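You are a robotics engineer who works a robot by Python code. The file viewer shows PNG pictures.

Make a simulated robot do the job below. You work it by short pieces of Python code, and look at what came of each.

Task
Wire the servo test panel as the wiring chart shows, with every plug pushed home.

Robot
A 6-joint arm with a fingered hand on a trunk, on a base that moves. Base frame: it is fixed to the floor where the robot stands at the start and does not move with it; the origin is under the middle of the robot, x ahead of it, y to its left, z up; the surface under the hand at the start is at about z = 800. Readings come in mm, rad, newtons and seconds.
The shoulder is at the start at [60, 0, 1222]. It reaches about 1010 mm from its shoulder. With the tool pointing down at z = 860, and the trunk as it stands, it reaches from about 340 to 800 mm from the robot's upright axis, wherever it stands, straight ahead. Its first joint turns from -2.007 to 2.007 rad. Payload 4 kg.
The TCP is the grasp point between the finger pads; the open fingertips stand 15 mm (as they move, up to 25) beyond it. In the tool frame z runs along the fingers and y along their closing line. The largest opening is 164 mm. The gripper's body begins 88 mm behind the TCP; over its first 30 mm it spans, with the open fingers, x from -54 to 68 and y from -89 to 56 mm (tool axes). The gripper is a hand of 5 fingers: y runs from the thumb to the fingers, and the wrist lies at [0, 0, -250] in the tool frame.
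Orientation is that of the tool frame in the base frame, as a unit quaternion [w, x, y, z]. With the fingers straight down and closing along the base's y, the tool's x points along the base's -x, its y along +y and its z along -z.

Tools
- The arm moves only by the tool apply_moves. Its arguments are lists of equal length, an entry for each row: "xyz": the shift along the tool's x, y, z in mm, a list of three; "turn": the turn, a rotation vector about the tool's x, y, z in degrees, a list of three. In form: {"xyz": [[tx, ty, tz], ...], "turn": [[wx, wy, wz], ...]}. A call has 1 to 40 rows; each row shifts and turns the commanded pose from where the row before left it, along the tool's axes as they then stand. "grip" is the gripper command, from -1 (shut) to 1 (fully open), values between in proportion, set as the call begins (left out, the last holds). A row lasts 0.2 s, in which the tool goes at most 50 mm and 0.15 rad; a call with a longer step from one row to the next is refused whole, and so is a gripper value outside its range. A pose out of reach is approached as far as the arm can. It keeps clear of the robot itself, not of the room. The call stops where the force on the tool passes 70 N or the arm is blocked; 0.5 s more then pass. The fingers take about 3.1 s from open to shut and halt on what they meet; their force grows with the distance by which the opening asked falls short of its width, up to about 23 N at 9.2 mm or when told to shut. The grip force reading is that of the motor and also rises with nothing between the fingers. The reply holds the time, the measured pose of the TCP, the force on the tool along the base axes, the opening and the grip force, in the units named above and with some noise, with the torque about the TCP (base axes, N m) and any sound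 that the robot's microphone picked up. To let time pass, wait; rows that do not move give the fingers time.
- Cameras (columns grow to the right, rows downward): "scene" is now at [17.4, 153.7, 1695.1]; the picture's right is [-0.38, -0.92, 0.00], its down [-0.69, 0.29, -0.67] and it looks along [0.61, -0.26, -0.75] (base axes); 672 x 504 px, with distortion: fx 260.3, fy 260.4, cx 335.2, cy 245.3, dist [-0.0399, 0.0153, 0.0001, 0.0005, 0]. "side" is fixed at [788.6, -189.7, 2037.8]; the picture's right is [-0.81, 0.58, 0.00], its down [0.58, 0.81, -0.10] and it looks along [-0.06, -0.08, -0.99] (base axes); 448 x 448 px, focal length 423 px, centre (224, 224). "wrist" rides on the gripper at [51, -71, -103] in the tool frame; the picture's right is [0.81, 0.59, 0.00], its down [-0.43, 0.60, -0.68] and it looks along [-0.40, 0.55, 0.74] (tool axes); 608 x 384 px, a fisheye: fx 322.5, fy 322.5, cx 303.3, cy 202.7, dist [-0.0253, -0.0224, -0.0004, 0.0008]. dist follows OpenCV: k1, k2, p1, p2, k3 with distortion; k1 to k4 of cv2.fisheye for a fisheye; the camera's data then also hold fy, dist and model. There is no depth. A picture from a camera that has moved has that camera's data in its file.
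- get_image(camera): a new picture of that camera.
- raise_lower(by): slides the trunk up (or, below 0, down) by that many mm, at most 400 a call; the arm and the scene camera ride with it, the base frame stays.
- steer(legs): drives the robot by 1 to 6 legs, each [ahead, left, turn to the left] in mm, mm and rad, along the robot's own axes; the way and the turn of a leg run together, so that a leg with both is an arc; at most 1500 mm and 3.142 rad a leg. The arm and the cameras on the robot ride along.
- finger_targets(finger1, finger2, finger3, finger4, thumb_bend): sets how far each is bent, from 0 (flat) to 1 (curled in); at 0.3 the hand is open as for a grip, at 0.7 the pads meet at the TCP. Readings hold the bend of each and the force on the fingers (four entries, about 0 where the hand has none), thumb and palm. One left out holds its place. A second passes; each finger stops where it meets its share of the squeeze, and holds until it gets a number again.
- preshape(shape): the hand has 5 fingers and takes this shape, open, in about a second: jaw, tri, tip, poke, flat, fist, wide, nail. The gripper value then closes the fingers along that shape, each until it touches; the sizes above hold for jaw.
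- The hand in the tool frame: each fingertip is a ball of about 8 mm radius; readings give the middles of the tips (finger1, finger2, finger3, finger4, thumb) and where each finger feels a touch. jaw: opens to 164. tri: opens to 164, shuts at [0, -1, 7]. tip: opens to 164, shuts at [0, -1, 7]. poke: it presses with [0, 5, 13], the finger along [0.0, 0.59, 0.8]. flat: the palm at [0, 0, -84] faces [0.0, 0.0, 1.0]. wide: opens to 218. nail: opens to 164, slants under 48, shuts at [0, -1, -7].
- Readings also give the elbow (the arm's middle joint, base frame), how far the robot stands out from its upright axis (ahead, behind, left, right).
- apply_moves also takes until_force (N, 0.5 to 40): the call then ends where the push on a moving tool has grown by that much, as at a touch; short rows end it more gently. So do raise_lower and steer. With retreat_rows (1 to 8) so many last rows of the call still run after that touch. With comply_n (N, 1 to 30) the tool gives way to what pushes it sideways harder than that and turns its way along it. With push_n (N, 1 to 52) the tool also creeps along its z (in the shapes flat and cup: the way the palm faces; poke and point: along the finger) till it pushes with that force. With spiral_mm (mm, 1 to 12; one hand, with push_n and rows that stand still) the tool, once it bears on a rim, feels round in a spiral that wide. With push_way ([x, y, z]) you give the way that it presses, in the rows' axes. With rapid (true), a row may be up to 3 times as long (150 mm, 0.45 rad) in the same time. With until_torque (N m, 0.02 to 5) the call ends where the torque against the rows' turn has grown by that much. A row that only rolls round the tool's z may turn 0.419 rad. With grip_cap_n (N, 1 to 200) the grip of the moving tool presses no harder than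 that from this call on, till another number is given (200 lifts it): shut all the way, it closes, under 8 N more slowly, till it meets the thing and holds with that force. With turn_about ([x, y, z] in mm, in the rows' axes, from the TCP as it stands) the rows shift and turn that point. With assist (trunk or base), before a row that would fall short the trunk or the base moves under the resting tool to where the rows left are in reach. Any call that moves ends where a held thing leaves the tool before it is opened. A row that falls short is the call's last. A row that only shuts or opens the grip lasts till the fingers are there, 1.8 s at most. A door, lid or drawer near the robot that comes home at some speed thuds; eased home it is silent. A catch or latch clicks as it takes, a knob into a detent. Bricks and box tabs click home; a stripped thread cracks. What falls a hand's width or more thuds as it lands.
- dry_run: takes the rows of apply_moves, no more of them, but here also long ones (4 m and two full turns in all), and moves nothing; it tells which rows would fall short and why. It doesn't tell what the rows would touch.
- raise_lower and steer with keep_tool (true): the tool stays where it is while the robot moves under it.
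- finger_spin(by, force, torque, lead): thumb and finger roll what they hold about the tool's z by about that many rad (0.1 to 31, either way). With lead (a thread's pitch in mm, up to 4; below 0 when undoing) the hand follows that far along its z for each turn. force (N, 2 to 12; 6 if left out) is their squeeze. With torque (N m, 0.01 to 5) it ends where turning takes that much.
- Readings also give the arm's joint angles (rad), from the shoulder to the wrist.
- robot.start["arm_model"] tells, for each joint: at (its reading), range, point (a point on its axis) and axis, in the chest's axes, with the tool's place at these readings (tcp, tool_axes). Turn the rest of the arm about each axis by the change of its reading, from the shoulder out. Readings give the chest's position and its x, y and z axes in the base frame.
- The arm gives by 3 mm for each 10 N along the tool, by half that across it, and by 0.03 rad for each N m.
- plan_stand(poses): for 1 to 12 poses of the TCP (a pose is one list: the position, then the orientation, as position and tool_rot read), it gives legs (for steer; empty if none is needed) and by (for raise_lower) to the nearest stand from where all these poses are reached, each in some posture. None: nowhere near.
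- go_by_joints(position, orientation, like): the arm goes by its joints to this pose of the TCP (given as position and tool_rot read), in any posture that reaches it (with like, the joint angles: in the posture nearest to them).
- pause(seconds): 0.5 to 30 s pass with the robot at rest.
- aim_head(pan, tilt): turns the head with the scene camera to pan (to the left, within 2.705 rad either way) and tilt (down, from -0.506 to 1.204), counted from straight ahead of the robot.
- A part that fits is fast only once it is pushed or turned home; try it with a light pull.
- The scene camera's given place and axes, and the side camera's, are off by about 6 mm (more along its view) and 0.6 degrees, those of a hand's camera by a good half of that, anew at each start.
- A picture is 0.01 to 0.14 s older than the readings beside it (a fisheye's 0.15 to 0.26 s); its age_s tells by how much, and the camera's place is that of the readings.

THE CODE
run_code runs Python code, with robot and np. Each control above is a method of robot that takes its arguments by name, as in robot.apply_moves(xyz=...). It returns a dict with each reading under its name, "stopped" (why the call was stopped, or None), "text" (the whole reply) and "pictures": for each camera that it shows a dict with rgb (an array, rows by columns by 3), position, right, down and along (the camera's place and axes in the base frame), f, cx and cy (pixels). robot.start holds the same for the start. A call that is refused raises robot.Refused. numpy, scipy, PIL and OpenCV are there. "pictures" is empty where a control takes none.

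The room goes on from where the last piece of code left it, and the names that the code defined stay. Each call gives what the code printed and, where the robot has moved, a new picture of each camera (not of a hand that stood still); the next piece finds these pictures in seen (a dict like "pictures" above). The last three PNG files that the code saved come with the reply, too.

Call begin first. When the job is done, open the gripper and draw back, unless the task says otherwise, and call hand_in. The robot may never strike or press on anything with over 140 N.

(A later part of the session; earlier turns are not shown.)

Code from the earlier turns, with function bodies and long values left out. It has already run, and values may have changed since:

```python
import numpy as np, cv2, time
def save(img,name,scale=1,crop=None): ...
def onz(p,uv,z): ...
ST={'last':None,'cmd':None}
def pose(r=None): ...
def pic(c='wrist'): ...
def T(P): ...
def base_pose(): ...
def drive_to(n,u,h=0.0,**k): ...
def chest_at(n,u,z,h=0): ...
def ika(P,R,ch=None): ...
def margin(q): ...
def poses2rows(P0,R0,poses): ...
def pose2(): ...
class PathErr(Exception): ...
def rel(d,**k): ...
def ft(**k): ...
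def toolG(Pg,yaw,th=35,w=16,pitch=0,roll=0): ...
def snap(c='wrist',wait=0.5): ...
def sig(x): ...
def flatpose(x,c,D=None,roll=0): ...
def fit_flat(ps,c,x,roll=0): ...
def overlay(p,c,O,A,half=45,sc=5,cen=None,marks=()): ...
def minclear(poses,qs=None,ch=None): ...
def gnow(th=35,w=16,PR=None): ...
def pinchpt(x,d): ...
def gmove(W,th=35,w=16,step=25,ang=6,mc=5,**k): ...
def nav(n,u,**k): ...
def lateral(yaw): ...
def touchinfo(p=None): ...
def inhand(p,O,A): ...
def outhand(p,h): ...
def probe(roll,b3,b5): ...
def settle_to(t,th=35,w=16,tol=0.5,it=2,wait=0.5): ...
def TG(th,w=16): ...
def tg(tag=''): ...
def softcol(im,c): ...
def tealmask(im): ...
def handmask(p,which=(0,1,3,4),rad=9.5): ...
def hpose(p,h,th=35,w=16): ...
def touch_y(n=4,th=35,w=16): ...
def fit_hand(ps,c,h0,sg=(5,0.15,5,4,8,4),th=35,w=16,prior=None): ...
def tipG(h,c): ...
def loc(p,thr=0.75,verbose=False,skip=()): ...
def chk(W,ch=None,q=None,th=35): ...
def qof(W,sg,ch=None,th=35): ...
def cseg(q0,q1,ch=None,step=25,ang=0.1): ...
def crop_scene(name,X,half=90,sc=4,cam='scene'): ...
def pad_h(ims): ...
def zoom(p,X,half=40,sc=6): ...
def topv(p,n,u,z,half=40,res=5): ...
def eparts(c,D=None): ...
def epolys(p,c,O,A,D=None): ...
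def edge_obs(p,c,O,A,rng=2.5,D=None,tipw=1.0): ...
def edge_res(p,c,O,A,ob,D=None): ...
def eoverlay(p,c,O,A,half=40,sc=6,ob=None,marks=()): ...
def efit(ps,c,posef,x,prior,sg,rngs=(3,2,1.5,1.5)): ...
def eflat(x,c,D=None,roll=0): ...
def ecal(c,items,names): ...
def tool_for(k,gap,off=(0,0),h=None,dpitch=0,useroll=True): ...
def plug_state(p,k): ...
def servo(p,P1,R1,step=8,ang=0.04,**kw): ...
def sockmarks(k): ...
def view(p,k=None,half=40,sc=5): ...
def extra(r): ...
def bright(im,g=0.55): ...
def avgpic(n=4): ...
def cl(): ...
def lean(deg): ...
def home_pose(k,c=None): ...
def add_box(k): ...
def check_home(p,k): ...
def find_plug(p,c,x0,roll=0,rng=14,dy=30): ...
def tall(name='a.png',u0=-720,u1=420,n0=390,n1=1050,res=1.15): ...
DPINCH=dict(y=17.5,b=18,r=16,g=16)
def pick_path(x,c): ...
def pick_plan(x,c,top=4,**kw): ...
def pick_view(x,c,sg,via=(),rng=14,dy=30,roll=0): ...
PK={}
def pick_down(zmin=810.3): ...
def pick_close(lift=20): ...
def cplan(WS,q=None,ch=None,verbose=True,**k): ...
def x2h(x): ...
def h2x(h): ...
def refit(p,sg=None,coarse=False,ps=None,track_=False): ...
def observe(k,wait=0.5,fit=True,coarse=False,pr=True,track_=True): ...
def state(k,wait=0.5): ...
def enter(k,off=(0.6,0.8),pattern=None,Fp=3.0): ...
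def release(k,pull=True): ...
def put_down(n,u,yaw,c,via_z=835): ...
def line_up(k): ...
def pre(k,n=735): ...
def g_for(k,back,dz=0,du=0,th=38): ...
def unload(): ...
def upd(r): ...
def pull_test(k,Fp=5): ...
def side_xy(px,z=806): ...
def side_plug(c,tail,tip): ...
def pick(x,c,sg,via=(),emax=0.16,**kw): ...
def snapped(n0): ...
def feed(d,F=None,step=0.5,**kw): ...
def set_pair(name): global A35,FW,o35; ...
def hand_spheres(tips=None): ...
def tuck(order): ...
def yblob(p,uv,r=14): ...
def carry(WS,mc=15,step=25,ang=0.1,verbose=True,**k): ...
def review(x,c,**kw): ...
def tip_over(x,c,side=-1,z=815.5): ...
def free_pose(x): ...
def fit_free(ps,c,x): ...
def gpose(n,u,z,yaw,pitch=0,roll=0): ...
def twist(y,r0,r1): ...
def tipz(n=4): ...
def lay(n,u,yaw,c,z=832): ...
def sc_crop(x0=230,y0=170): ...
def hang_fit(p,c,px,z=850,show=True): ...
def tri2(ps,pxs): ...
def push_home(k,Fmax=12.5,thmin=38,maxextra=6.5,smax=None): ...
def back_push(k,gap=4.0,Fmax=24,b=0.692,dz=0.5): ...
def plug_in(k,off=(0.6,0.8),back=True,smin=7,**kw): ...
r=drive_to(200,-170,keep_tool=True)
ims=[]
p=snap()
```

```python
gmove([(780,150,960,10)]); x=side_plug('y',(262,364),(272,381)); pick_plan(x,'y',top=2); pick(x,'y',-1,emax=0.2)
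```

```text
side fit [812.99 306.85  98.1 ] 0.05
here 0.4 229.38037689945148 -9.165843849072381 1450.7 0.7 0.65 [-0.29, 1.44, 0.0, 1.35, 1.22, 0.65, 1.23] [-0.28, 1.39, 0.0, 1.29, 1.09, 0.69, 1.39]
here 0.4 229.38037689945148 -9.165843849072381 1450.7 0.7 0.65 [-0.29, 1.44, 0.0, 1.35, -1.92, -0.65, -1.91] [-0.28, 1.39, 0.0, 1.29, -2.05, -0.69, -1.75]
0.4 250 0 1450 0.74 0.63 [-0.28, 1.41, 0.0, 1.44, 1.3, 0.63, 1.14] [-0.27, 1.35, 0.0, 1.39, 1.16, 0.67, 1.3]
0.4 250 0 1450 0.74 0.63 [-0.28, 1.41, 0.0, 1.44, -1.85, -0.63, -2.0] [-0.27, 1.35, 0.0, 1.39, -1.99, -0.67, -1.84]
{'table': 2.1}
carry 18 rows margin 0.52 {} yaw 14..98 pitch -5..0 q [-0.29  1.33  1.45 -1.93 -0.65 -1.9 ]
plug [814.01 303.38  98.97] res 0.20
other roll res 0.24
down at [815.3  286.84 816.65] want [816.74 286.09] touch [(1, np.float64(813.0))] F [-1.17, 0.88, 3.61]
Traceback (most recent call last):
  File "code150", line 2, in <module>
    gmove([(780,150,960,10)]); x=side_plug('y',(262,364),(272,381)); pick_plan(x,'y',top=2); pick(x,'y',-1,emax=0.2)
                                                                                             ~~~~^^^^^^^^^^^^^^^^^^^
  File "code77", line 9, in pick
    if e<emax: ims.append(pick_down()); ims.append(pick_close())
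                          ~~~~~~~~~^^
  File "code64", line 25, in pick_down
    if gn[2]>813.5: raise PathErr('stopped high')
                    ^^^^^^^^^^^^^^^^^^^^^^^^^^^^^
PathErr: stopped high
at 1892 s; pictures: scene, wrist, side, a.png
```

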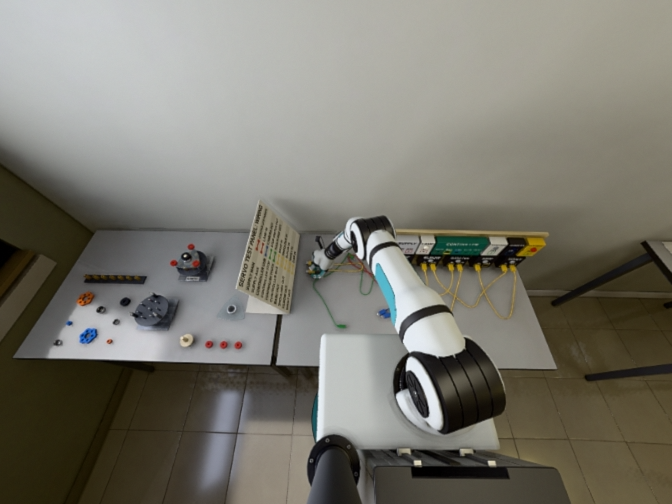

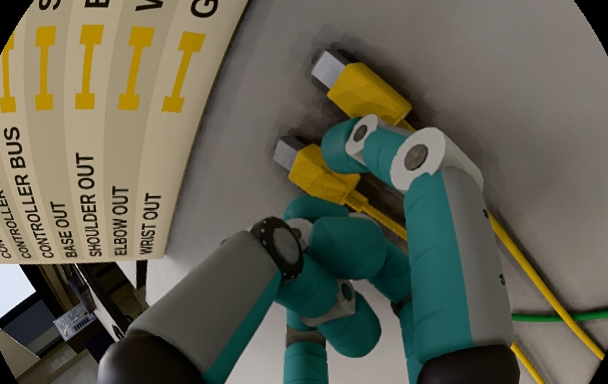

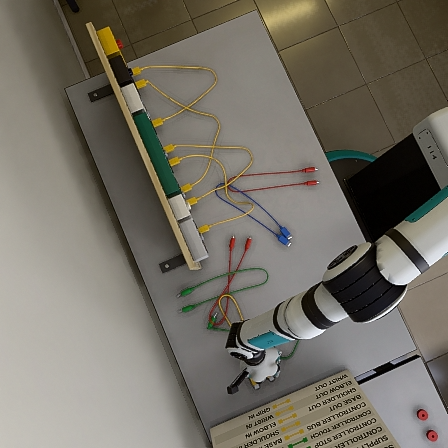

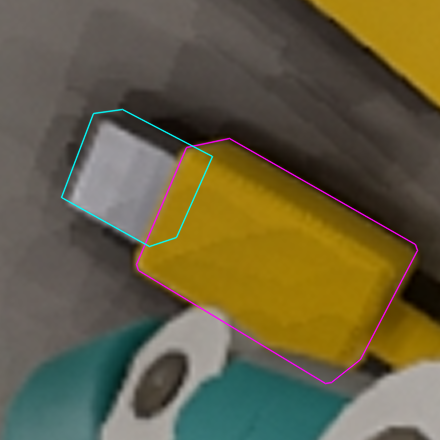

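```python
rel([0,0,10],step=3); ft(finger1=0.655,finger3=0.635); tg()
def down2(shift=0,zmin=810.3):
    x,c=PK['x'],PK['c']; g=pinchpt(x,DPINCH[c])+shift*lateral(x[2]); settle_to([*g,826],tol=0.7)
    for i in range(4):
        z=gnow()[2]; r=rel([0,0,zmin-1.5-z],step=1,until_force=1.6); r=upd(robot.pause(seconds=0.5)); t=r.get('touch') or [None]*5
        if any(a is not None for a in t) or gnow()[2]<812.2: break
    p=snap(wait=0); gn=gnow(PR=p['tool']); P,R=p['tool']; tw=[(i+1,T(P+R@np.array(a))[2].round(1)) for i,a in enumerate(t) if a is not None]
    print('down at',gn[:3],'want',g,'touch',tw,'F',r['mean force'])
    if gn[2]>813.5: raise PathErr('stopped high')
    for i in range(3):
        rel([0,0,0.8]); r=upd(robot.pause(seconds=0.5))
        if not any(a is not None for a in (r.get('touch') or [])): break
    p=snap(wait=0); PK['pd']=p; return overlay(p,c,*flatpose(x,c,roll=PK['roll']),half=55,sc=4)
ims=[]
try: ims.append(down2(2.0)); ims.append(pick_close())
finally:
    if ims: save(pad_h(ims),'a.png')
```

```text
b [0.65, 0.8, 0.63, 0.93, 1.0] f3 [-1.07 22.17  0.1 ] f1 [ -0.27 -17.46   0.91] ff [0.0, 0.0, 0.0, 0.1, 0.1]
down at [814.99 284.07 811.26] want [814.76 285.78] touch [] F [-0.1, -0.01, 0.82]
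 b [0.68, 0.8, 0.68, 0.93, 1.0] f3 [ 0.75 13.63  1.99] f1 [  0.54 -13.65   3.07] ff [8.9, 0.0, 8.9, 0.1, 0.0]
touch [ 2.29 -8.39  1.72] [0.51 8.49 1.97]
h [20.7   0.02 -3.49 -0.09  2.59  0.11] e 0.27
at 1907 s; pictures: scene, wrist, side, a.png
```

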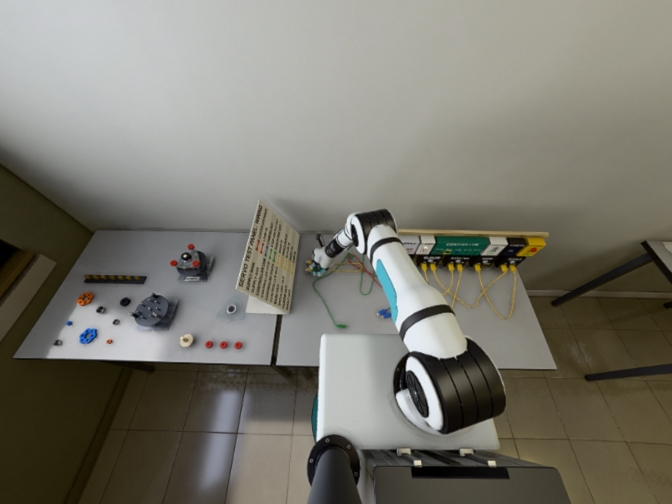

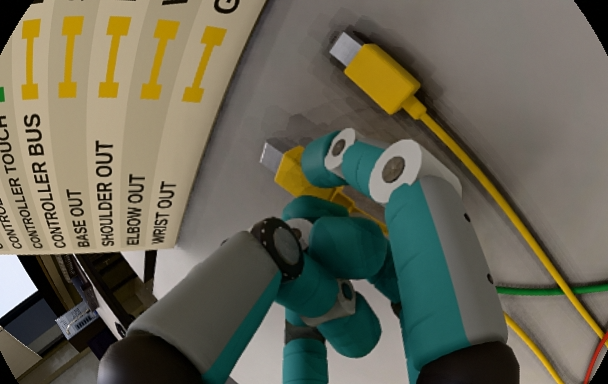

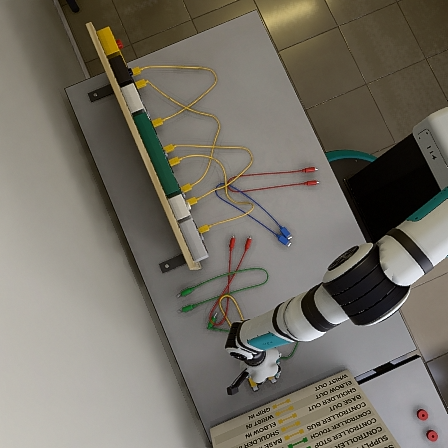

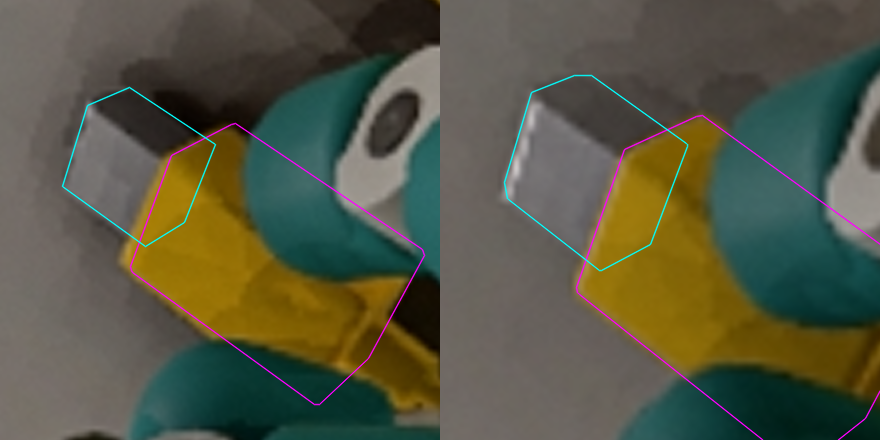

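```python
ims=[]
for W in [[(818,255,900,95),(825,190,990,85),(835,130,1070,75),(840,110,1140,70)],[(840,100,1230,70)],[(840,100,1320,70)]]:
    gmove(W,step=10); p=snap(); ims.append(p['rgb']); print(ST['last']['mean force'])
tg(); save(np.vstack([np.hstack(ims[:2]),np.hstack([ims[2],sc_crop()])]),'a.png')
```

```text
[0.33, -0.23, -0.52]
[-0.33, 0.06, 0.02]
[0.08, -0.22, 0.01]
 b [0.68, 0.8, 0.68, 0.93, 1.0] f3 [-0.14 13.39  2.95] f1 [  0.54 -13.65   3.07] ff [8.6, 0.0, 8.7, 0.1, 0.1]
at 1922 s; pictures: scene, wrist, side, a.png
```

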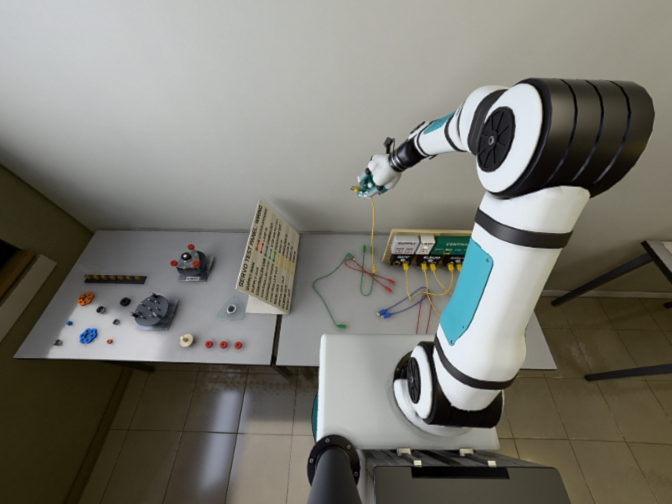

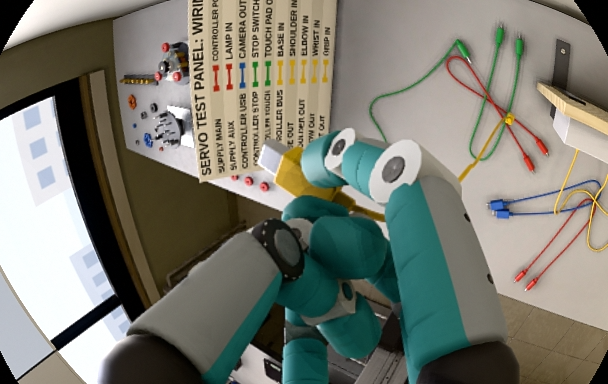

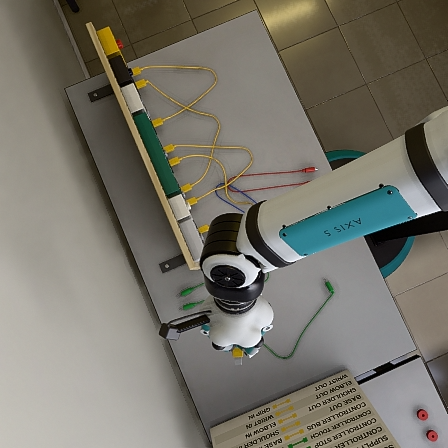

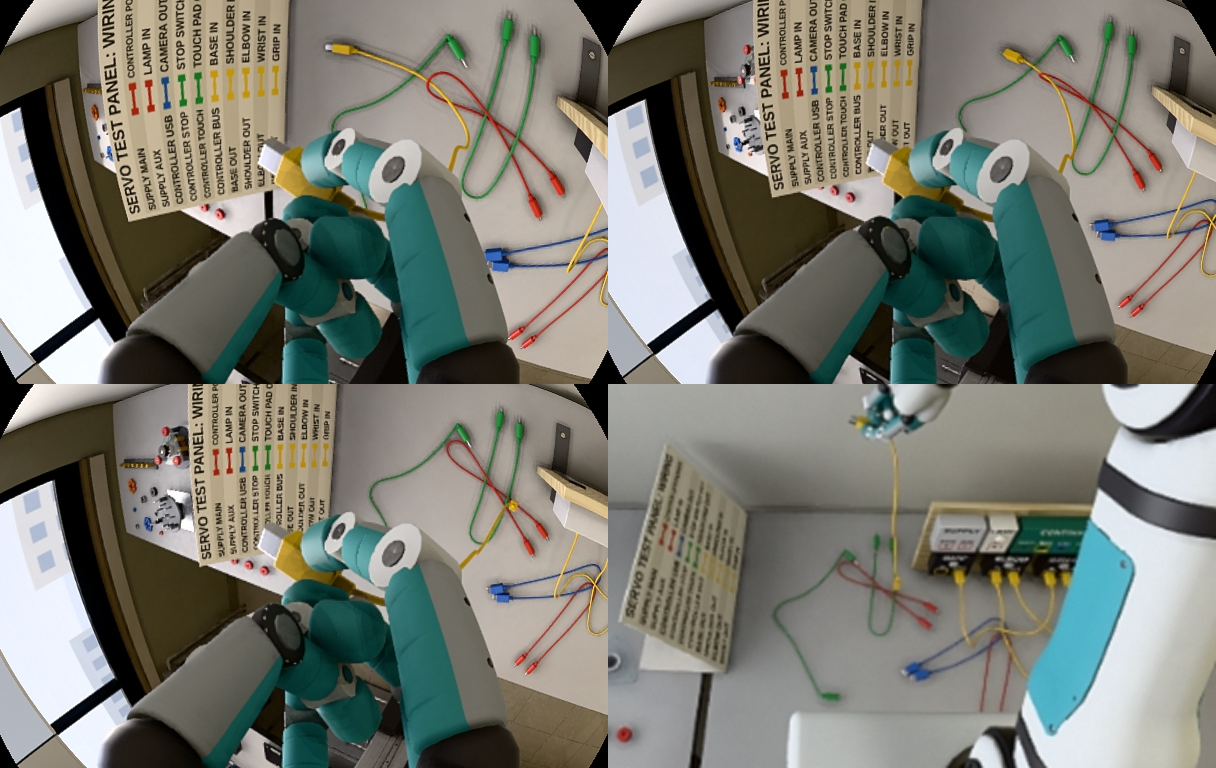

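```python
gmove([(840,100,1385,60)],step=10); nav(20,-10); print(gnow())
ch=chest_at(-110,-280,1450)
for pt in (-10,-20,-30):
    q=qof((515,-283,1385,34,pt),-1,ch); print(pt,np.round(q,2),round(margin(q),2))
carry([((640,0,1392,34,-25),-1)],step=15,ang=0.06)
drive_to(-110,-290); upd(robot.pause(seconds=3)); print(gnow()); tg()
```

```text
base (array([ 12.22, -10.78]), np.float64(0.004275935835830358)) None
[ 622.24   97.81 1387.65   60.31   -0.11   -0.45]
-10 [ 0.24  0.15  0.    2.1  -2.02 -0.62 -1.07] 0.47
-20 [ 0.29  0.16  0.    2.18 -1.64 -0.69 -1.46] 0.38
-30 [ 0.34  0.21  0.    2.25 -1.36 -0.84 -1.76] 0.32
carry 12 rows margin 0.35 {} yaw 58..34 pitch -25..-3 q [ 0.29  0.17  2.22 -1.48 -0.73 -1.61]
base (array([-117.01, -294.66]), np.float64(-0.0065724811646167)) None
[ 511.46 -284.22 1390.27   33.27  -25.      0.38]
 b [0.68, 0.8, 0.68, 0.93, 1.0] f3 [-0.14 13.39  2.95] f1 [  0.54 -13.65   3.07] ff [8.4, 0.1, 8.7, 0.1, 0.1]
at 1939 s; pictures: scene, wrist, side
```

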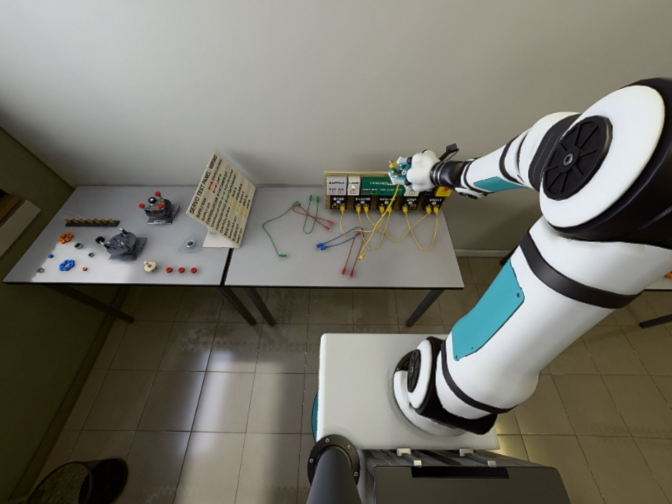

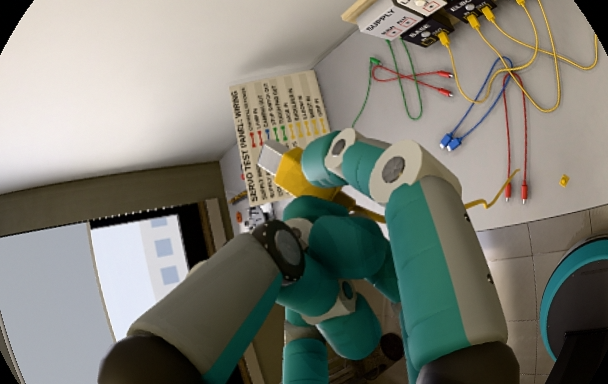

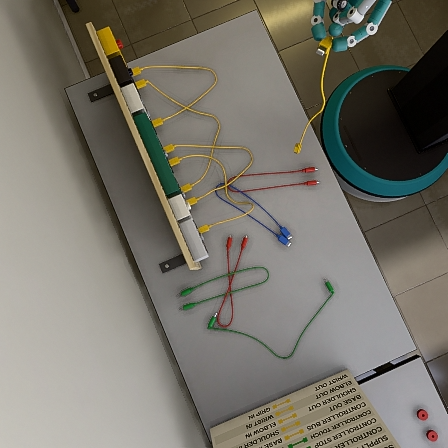

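```python
upd(robot.pause(seconds=4)); p=snap(); s=pic('scene'); sdp=pic('side')
def blob(p,c,px,r=12):
    m=softcol(p['rgb'],c); x0,y0=int(px[0]),int(px[1]); w=cv2.GaussianBlur(m[y0-r:y0+r+1,x0-r:x0+r+1].astype(np.float32),(0,0),2); j,i=np.unravel_index(w.argmax(),w.shape); return np.array([x0-r+i,y0-r+j],float)
pw=blob(p,'y',(564,181)); X=tri2([p,s,sdp],[pw,blob(s,'y',(360,257),6),blob(sdp,'y',(297,148),8)]); print(X)
Xh,b=hang_fit(p,'y',pw,z=X[2]-13); print(Xh)
save(pad_h([overlay(p,'y',*b[3],half=15,sc=16),zoom(sdp,(297,148),15,16)]),'a.png')
```

```text
[ 488.71 -260.8   816.06]
(0, 3.81, [-1.0, -0.0, -4.0, -12.0])
(15, 3.88, [-2.0, -0.0, -4.0, 7.0])
(30, 3.31, [-1.0, -0.0, -6.0, 0.0])
(45, 3.17, [-1.0, -0.0, -5.0, -1.0])
(60, 3.48, [-1.0, -1.0, -4.0, -3.0])
(75, 3.61, [-1.0, -1.0, -5.0, -5.0])
(90, 3.77, [-1.0, -0.0, -5.0, -7.0])
(105, 3.51, [-1.0, -0.0, -8.0, -8.0])
(120, 3.11, [-1.0, -0.0, -8.0, -9.0])
(135, 3.09, [-1.0, -0.0, -6.0, -12.0])
(150, 3.65, [-1.0, -0.0, -4.0, -13.0])
(165, 4.04, [-1.0, -0.0, -2.0, -13.0])
[ 482.12 -299.77  816.06]
at 1947 s; pictures: scene, wrist, side, a.png
```

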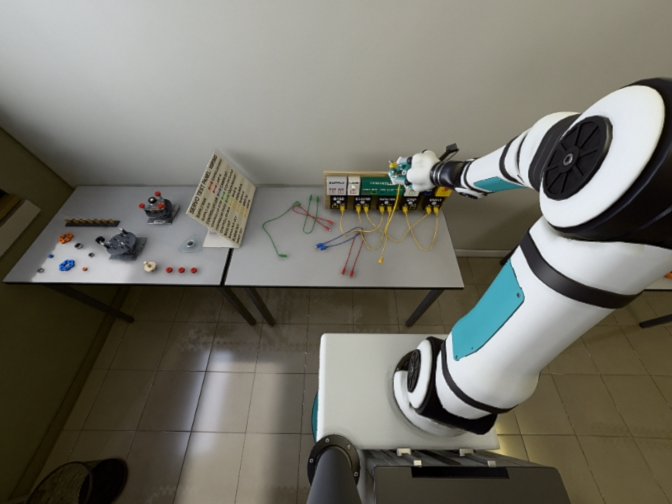

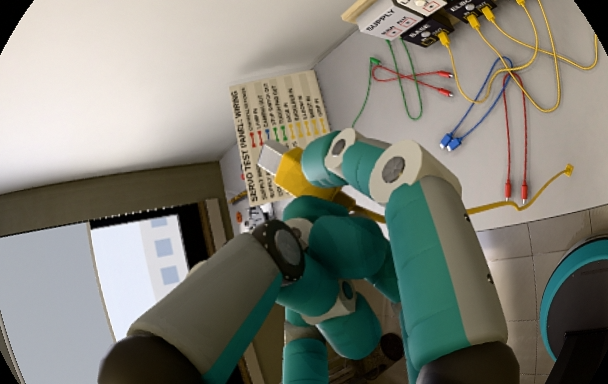

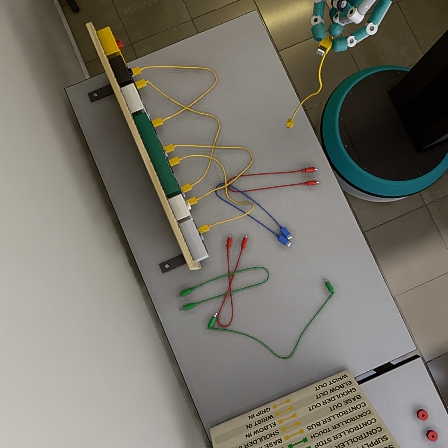

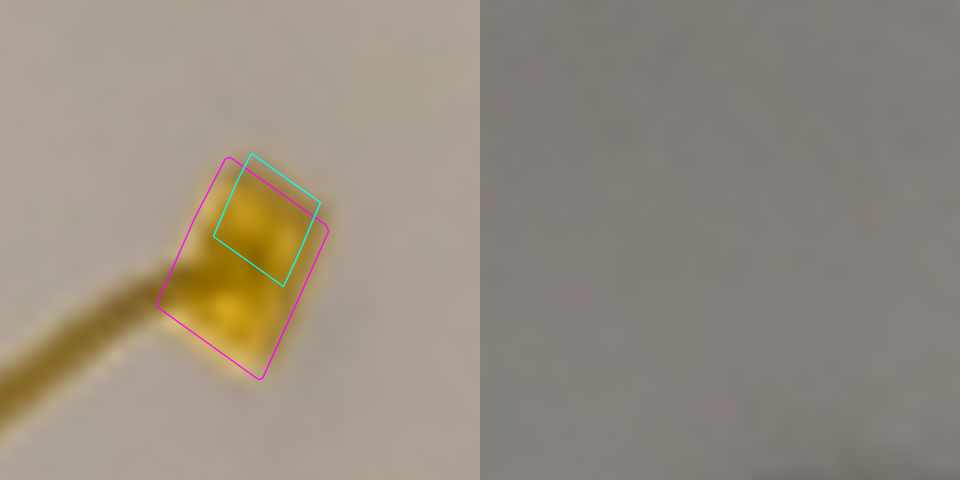

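```python
upd(robot.pause(seconds=25))
def track_hang(c,px,n=5):
    o=[]
    for i in range(n):
        upd(robot.pause(seconds=0.5)); q=pic('side'); o.append(T(onz(q,blob(q,c,px,22),865)[0])[:2].round(0).tolist())
    print(o); return np.mean(o,0)
hp=track_hang('y',(293,135))
```

```text
[[411.0, -289.0], [411.0, -289.0], [412.0, -286.0], [412.0, -286.0], [412.0, -286.0]]
at 1975 s; pictures: scene, wrist, side
```

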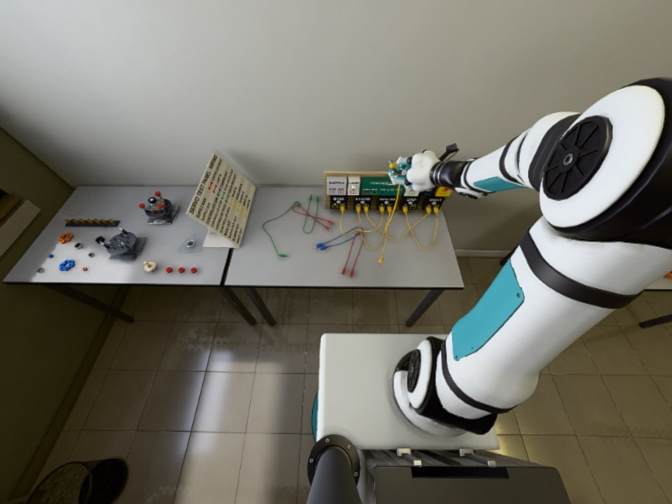

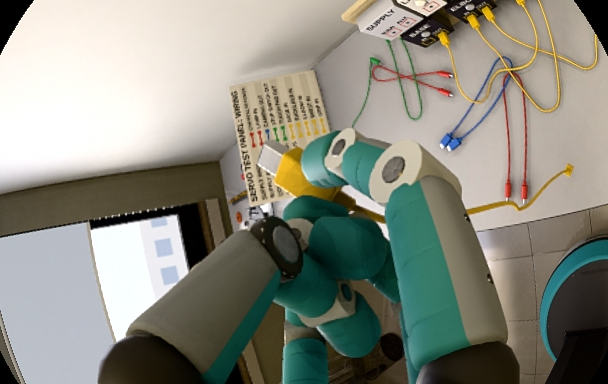

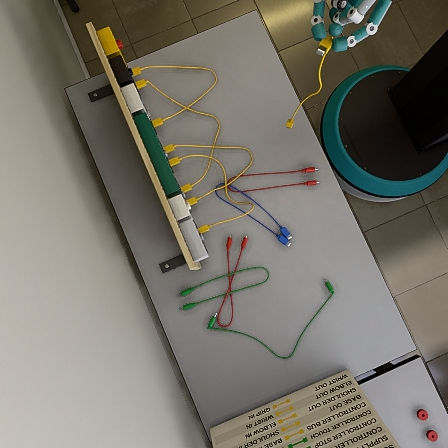

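```python
p=snap(); s=pic('scene'); sdp=pic('side'); X=tri2([p,s,sdp],[(569,171),(381,260),(290,123.5)]); print(X,gnow())
if X[0]>455:
    g=gnow(); zt=g[2]-(X[2]-26-800); d=np.array([np.cos(np.radians(36)),np.sin(np.radians(36))])
    gmove([(*g[:2],zt,34,-25)],step=5); upd(robot.pause(seconds=1))
    gmove([(*(g[:2]+d*35),zt-10,34,-25),(*(g[:2]+d*70),zt-37,34,-25),(*(g[:2]+d*95),zt-77,34,-25)],step=5)
    p=snap(); sdp=pic('side'); save(pad_h([p['rgb'],topv(sdp,X[0]+20,X[1]+10,806,half=80,res=3)]),'a.png')
```

```text
[ 478.94 -313.73  880.56] [ 511.46 -284.22 1390.27   33.27  -25.      0.38]
at 1986 s; pictures: scene, wrist, side, a.png
```

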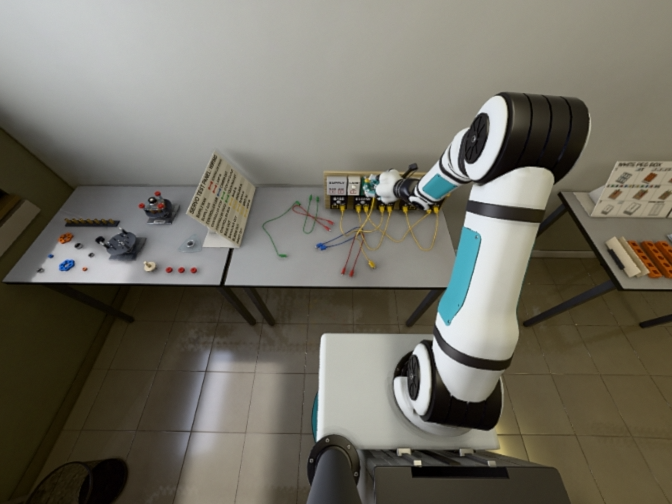

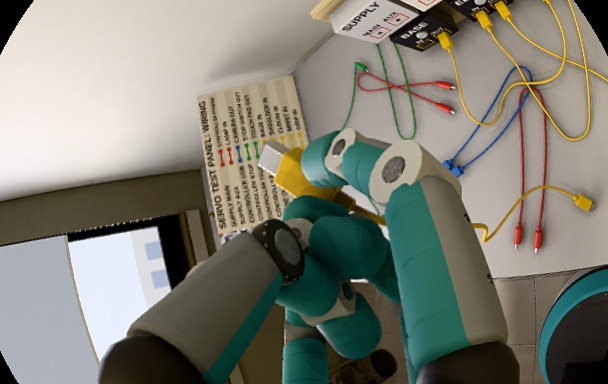

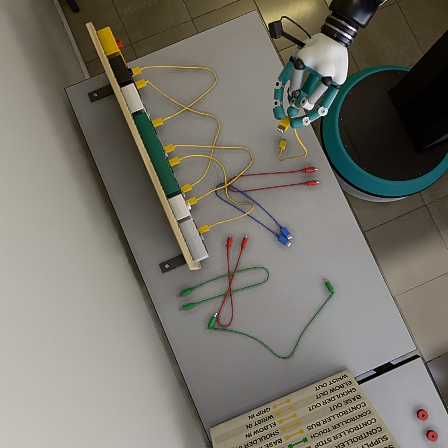

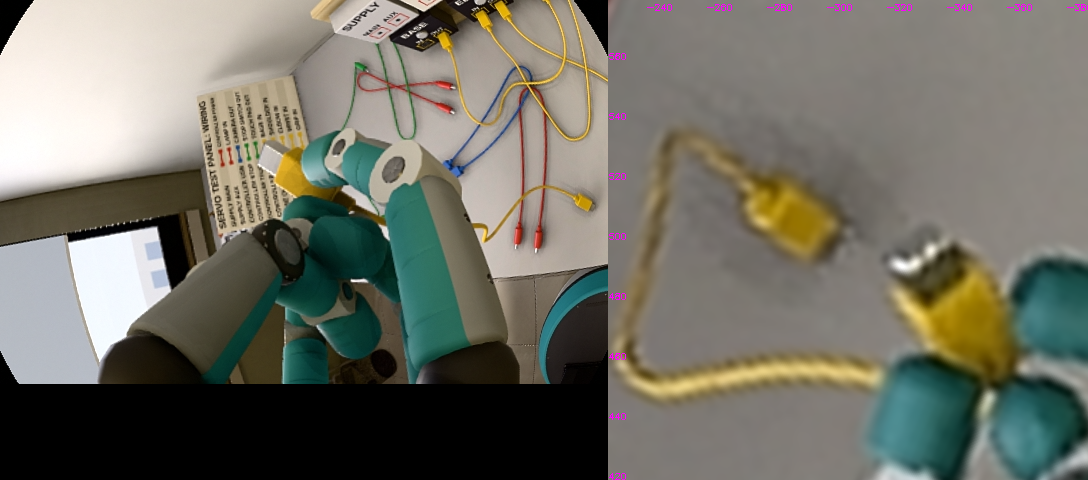

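```python
carry([((610,-190,1160,25,-20),-1),((640,-140,1040,12,-12),-1),((680,-110,940,3,-3),-1)],step=12,ang=0.05)
r=drive_to(200,-150,keep_tool=True); print(r['stopped'],gnow(),r['joint angles'])
carry([pre('BASE_IN')],step=12); tg(); plug_in('BASE_IN')
```

```text
carry 157 rows margin 0.12 {} yaw 33..-357 pitch -24..76 q [-0.29  1.42  1.15  1.08 -0.16  2.88]
base (array([-101.63, -285.24]), np.float64(-0.0063575722091192)) None
None [ 683.63 -112.39  939.48    2.99   -3.08   -0.21] [-0.29, 1.398, 0.0, 1.201, 0.918, -0.182, 3.042]
carry 14 rows margin 0.08 {} yaw 3..-0 pitch -3..0 q [-0.28  1.81  0.49  2.57 -0.29  1.41]
 b [0.69, 0.8, 0.7, 0.93, 1.0] f3 [-0.49 11.87  1.74] f1 [  0.23 -11.74   2.48] ff [7.0, 0.0, 6.0, 0.0, 0.1]
tip [-65.34   3.46   5.51] ang [ 2.8 -7.5 12.9] x [ 20.2   0.1 -10.1   2.9  -7.6  12.8] e 1.38 nl 1 F [-0.1  0.  -0.2] ff 6.9 6.0
Traceback (most recent call last):
  File "code157", line 4, in <module>
    carry([pre('BASE_IN')],step=12); tg(); plug_in('BASE_IN')
                                           ~~~~~~~^^^^^^^^^^^
  File "code143", line 35, in plug_in
    finally: save(pad_h(ims),'a.png'); print('done:',DONE)
                  ~~~~~^^^^^
  File "code50", line 4, in pad_h
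    h=max(i.shape[0] for i in ims); return np.hstack([np.pad(i,((0,h-i.shape[0]),(0,0),(0,0))) for i in ims])
ValueError: max() iterable argument is empty
at 2031 s; pictures: scene, wrist, side
```

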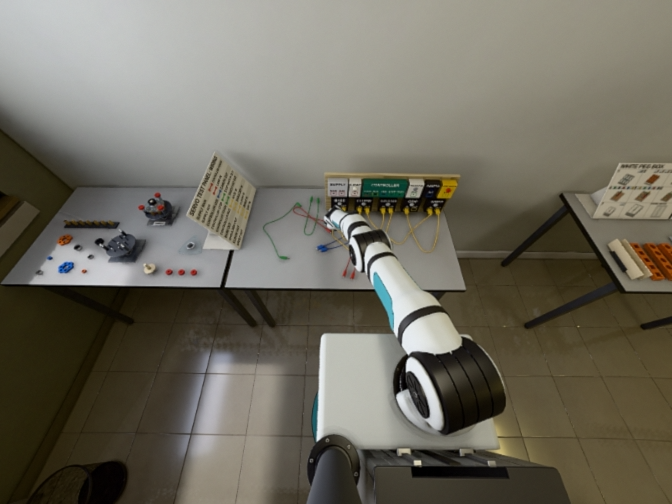

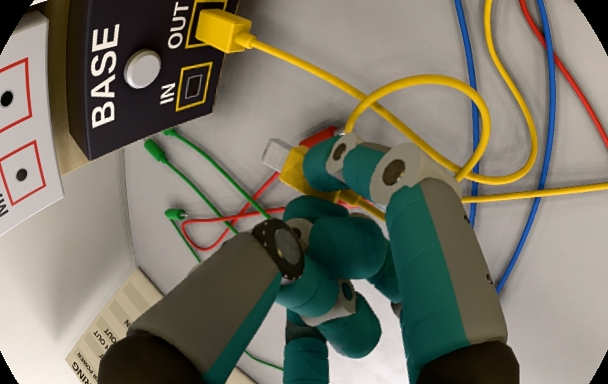

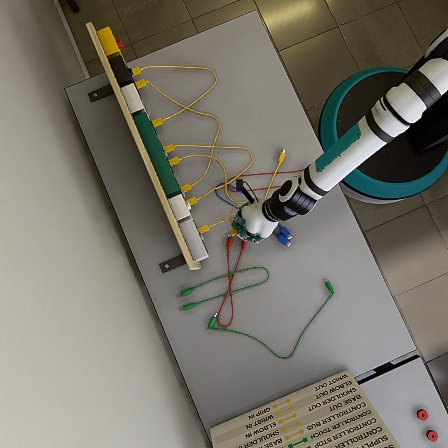

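```python
p=snap(); s=pic('scene'); sdp=pic('side'); print(gnow(),ST['last']['joint angles'],ST['last'].get('touch'),cl()); tg()
save(np.vstack([pad_h([zoom(p,(390,160),115,3),zoom(sdp,(255,205),57.5,6)])]),'a.png')
```

```text
[ 734.23 -103.65  871.79   -0.31    0.05    0.07] [-0.286, 1.81, 0.0, 0.496, 2.553, -0.29, 1.433] [[12.5, 0.0, 14.4], None, [-2.1, 9.8, 11.5], None, None] {}
 b [0.69, 0.8, 0.7, 0.93, 1.0] f3 [-0.49 11.87  1.74] f1 [  0.23 -11.74   2.48] ff [7.1, 0.0, 6.0, 0.0, 0.0]
at 2031 s; pictures: scene, wrist, side, a.png
```

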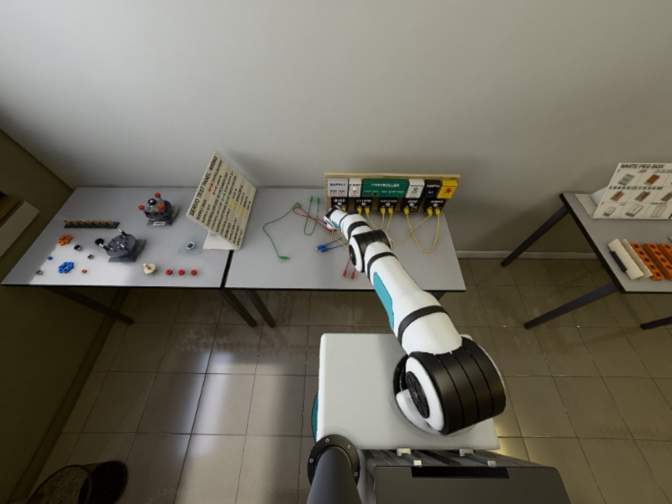

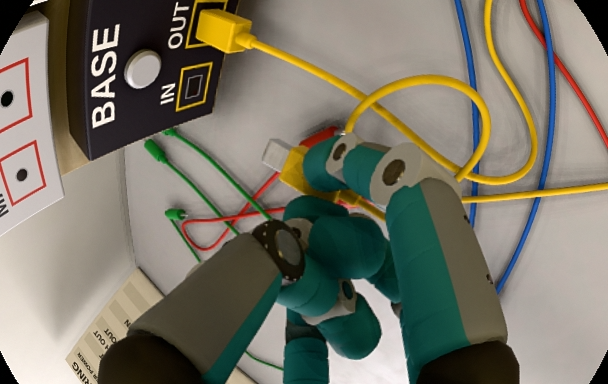

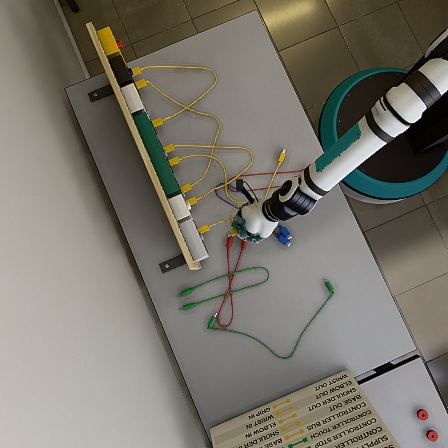

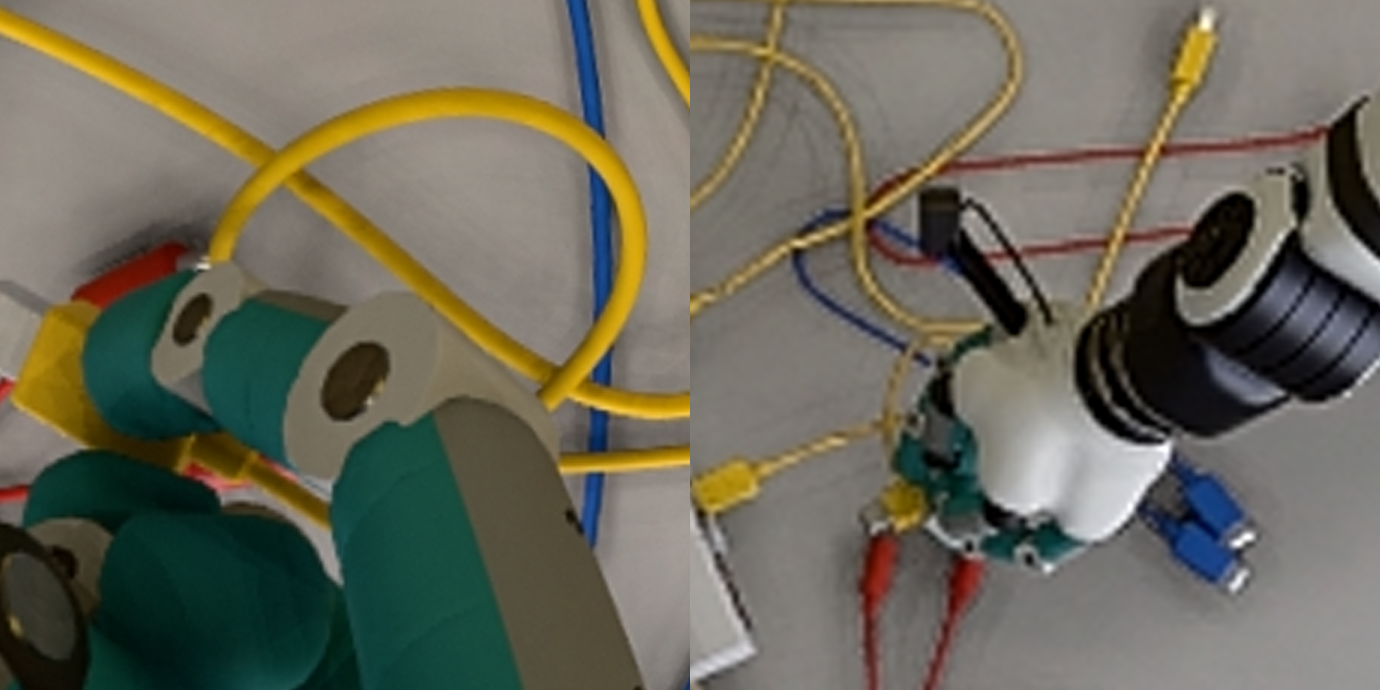

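```python
def qnear(W,q,ch=None):
    W=np.r_[np.array(W,float),[0,0]][:6]; S=[s for s in ika(*toolG(W[:3],W[3],35,pitch=W[4],roll=W[5]),ch) if margin(s)>0.05]
    if not S: raise PathErr('out of reach %s'%W)
    return min(S,key=lambda s:np.abs(np.array(s)-q)[4:].sum())
CP={}
def cplan(WS,q=None,ch=None,verbose=True,**k):
    q=np.array(ST['last']['joint angles'] if q is None else q,float); QS=[];PS=[]
    for W,sg in WS:
        q1=qof(W,sg,ch) if sg else qnear(W,q,ch); qs,ps=cseg(q,q1,ch,**k); QS+=qs; PS+=ps; q=np.array(q1)
    m=min(margin(a) for a in QS); c=minclear(PS,QS,ch); G=np.array([gnow(PR=a) for a in PS]); yw=np.degrees(np.unwrap(np.radians(G[:,3])))
    CP.update(span=yw.max()-yw.min(),pitch=G[:,4].max(),roll=np.abs(G[:,5]).max())
    if verbose: print('carry %d rows margin %.2f'%(len(PS),m),{a:b for a,b in c.items() if b<40},'yaw %.0f..%.0f (span %.0f)'%(yw[0],yw[-1],CP['span']),'pitch %.0f..%.0f roll %.0f'%(G[:,4].min(),G[:,4].max(),CP['roll']),'q',q[[0,1,3,4,5,6]])
    return QS,PS,m,c
def carry(WS,mc=15,step=25,ang=0.1,verbose=True,free=None,**k):
    QS,PS,m,c=cplan(WS,step=step,ang=ang,verbose=verbose)
    if m<0.04 or min(c.values())<mc: raise PathErr('carry refused')
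    holding=min(np.array(ST['last']['finger forces'])[[0,2]])>2
    if holding and not free and (CP['span']>150 or CP['pitch']>25 or CP['roll']>35): raise PathErr('carry refused: long turn with a plug')
    xyz,turn=poses2rows(*pose2(),PS)
    for i in range(0,len(xyz),12):
        r=upd(robot.apply_moves(xyz=xyz[i:i+12],turn=turn[i:i+12],**k))
        if r['stopped']: raise PathErr('STOP '+r['stopped'])
        j=min(i+12,len(xyz))-1; e=np.linalg.norm(pose()[0]-PS[j][0])
        if e>12: raise PathErr('off path by %.0f: %s want %s'%(e,r['joint angles'],QS[j]))
    e=np.abs(np.array(r['joint angles'])-QS[-1]).max()
    if e>0.1 and abs(r['joint angles'][5])>0.25: raise PathErr('joints %s want %s'%(r['joint angles'],QS[-1]))
    return r
def keep(n,u):
    r=drive_to(n,u,keep_tool=True); b=base_pose()[0]; print(r['stopped'],gnow(),r['joint angles'])
    if np.hypot(b[0]-n,b[1]-u)>30: raise PathErr('base fell short')
WS=[((700,-95,900,20),0),((620,-80,930,50),0),((550,-60,940,90),0),((540,-60,940,140),1),((540,-60,940,200),1),((540,-60,940,260),1),((540,-60,940,320),1),((540,-60,940,360),1)]
for i in range(1,len(WS)+1): cplan(WS[:i])
```

```text
carry 12 rows margin 0.42 {} yaw 1..20 (span 19) pitch -2..-0 roll 3 q [-0.24  1.55  0.95  1.19  0.07  2.49]
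carry 20 rows margin 0.42 {} yaw 1..50 (span 49) pitch -2..2 roll 3 q [-0.17  1.37  1.28  1.57  0.38  1.6 ]
carry 28 rows margin 0.42 {} yaw 1..90 (span 89) pitch -2..2 roll 3 q [-0.15  1.38  1.21  1.01  0.74  1.51]
Traceback (most recent call last):
  File "code159", line 33, in <module>
    for i in range(1,len(WS)+1): cplan(WS[:i])
                                 ~~~~~^^^^^^^^
  File "code159", line 10, in cplan
    q1=qof(W,sg,ch) if sg else qnear(W,q,ch); qs,ps=cseg(q,q1,ch,**k); QS+=qs; PS+=ps; q=np.array(q1)
       ~~~^^^^^^^^^
  File "code48", line 4, in qof
    if not S: raise PathErr('out of reach %s'%W)
              ^^^^^^^^^^^^^^^^^^^^^^^^^^^^^^^^^^
PathErr: out of reach [540. -60. 940. 140.   0.   0.]
at 2031 s; pictures: none, as the robot has not moved
```

```python
carry([((700,-95,895,20),0),((620,-70,905,50),0),((530,-40,895,90),0)],step=10,ang=0.04); tg()
keep(80,-200); tg(); p=snap(); save(pad_h([p['rgb'],topv(pic('side'),560,-120,806,half=150,res=2)]),'a.png')
```

```text
carry 46 rows margin 0.43 {} yaw 1..90 (span 89) pitch -2..2 roll 3 q [-0.18  1.47  1.17  1.08  0.69  1.45]
 b [0.69, 0.8, 0.7, 0.93, 1.0] f3 [-1.16 11.78  3.22] f1 [  0.23 -11.74   2.48] ff [6.8, 0.0, 6.0, 0.1, 0.0]
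base (array([  76.42, -200.66]), np.float64(-0.007278676948866136)) None
None [528.46 -41.5  896.44  90.02   0.11   0.17] [-0.052, 1.197, 0.0, 1.913, 1.569, 0.609, 0.684]
 b [0.69, 0.8, 0.7, 0.93, 1.0] f3 [-1.16 11.78  3.22] f1 [  0.23 -11.74   2.48] ff [6.7, 0.0, 6.0, 0.0, 0.1]
at 2048 s; pictures: scene, wrist, side, a.png
```

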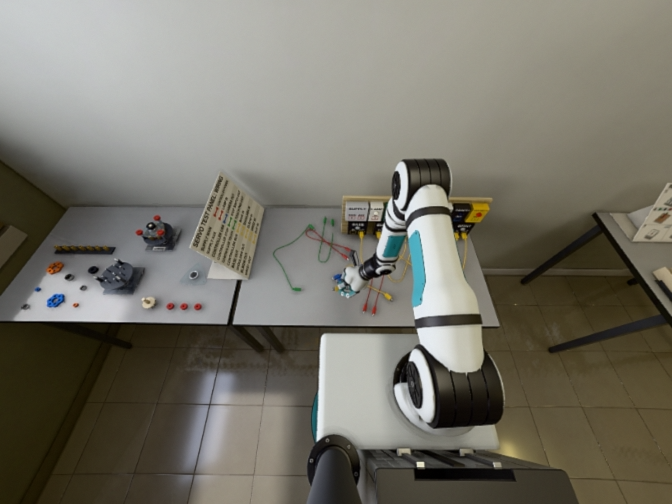

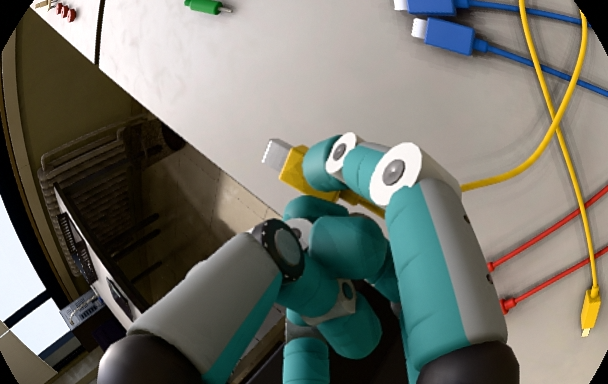

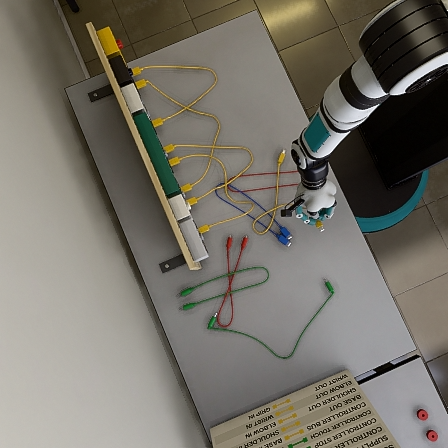

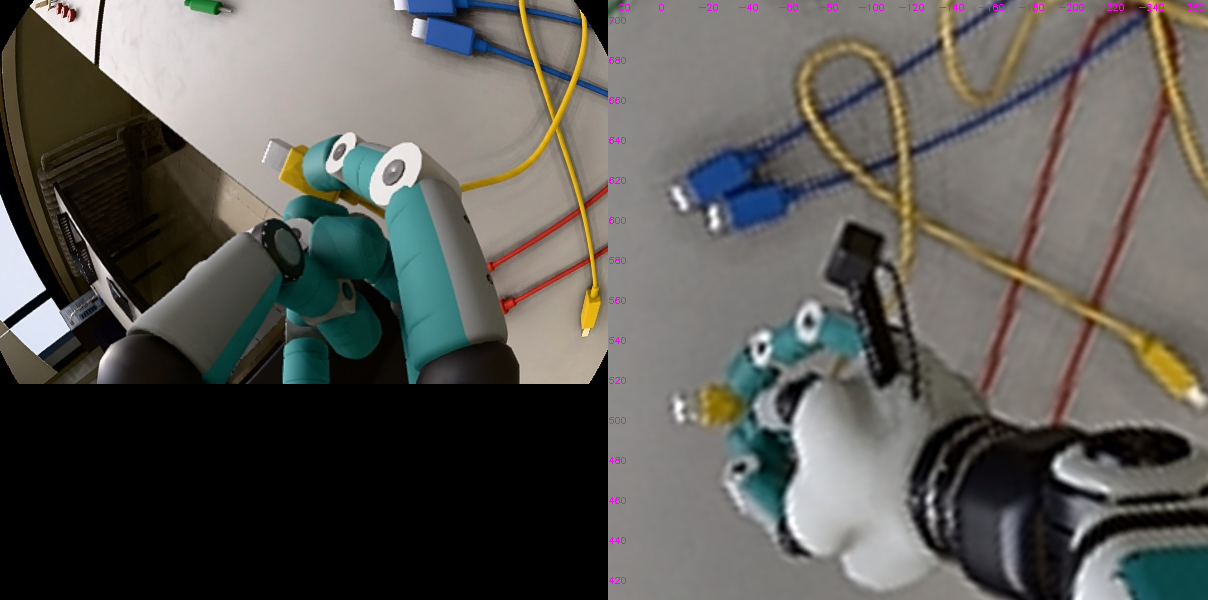

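```python
gmove([(525,-30,850,90),(525,-30,828,90)],step=8); r=rel([0,0,-20],step=1,until_force=1.4); print(gnow(),r['stopped'] is not None); rel([0,0,0.8])
ft(finger1=0.655,finger3=0.655); ft(finger1=0.635,finger3=0.635); rel([0,0,30],step=6)
x,ok,im=review(np.array([523,-10,95.]),'y'); save(im,'a.png')
```

```text
[524.78 -30.16 818.24  89.96   0.2    0.23] True
plug [528.19 -16.26  80.29] res 0.22, on side 0.26
at 2059 s; pictures: scene, wrist, side, a.png
```

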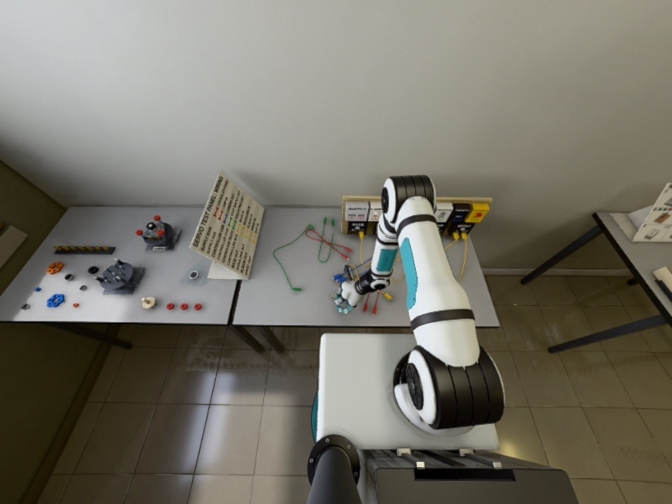

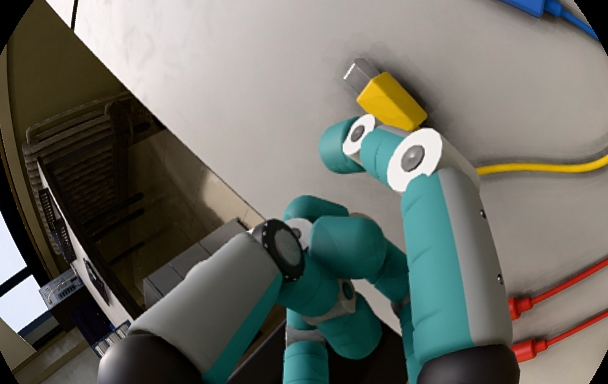

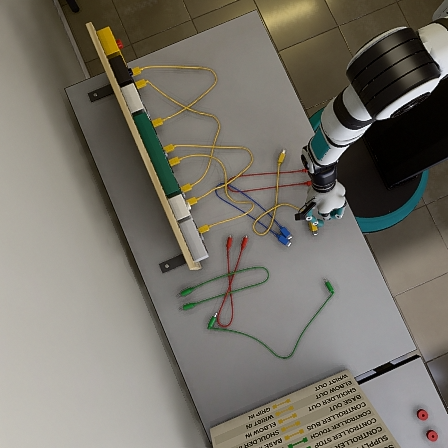

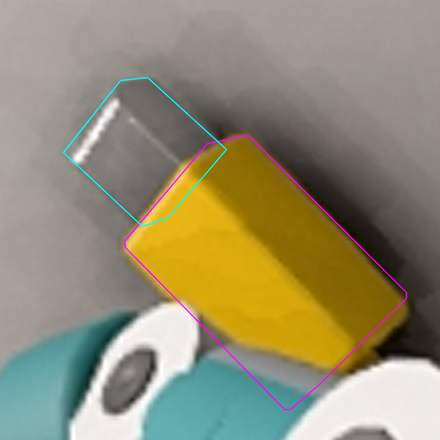

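```python
g=pinchpt(x,17.5); v=g+46*lateral(x[2]); gmove([(*v,843,x[2])]); pa=snap()
v=g+56*lateral(x[2]); gmove([(*v,870,x[2]+30)]); pb=snap()
y,e=fit_free([pa,pb],'y',x); print(y,e, fit_flat([pa,pb],'y',x)[:2])
save(pad_h([overlay(q,'y',*free_pose(y),half=55,sc=4) for q in (pa,pb)]),'a.png')
```

```text
[528.68 -17.76  78.56 -11.44   1.5    2.33] 0.06567961280059252 (array([528.27, -17.1 ,  77.3 ]), 0.18864817895363326)
at 2062 s; pictures: scene, wrist, side, a.png
```

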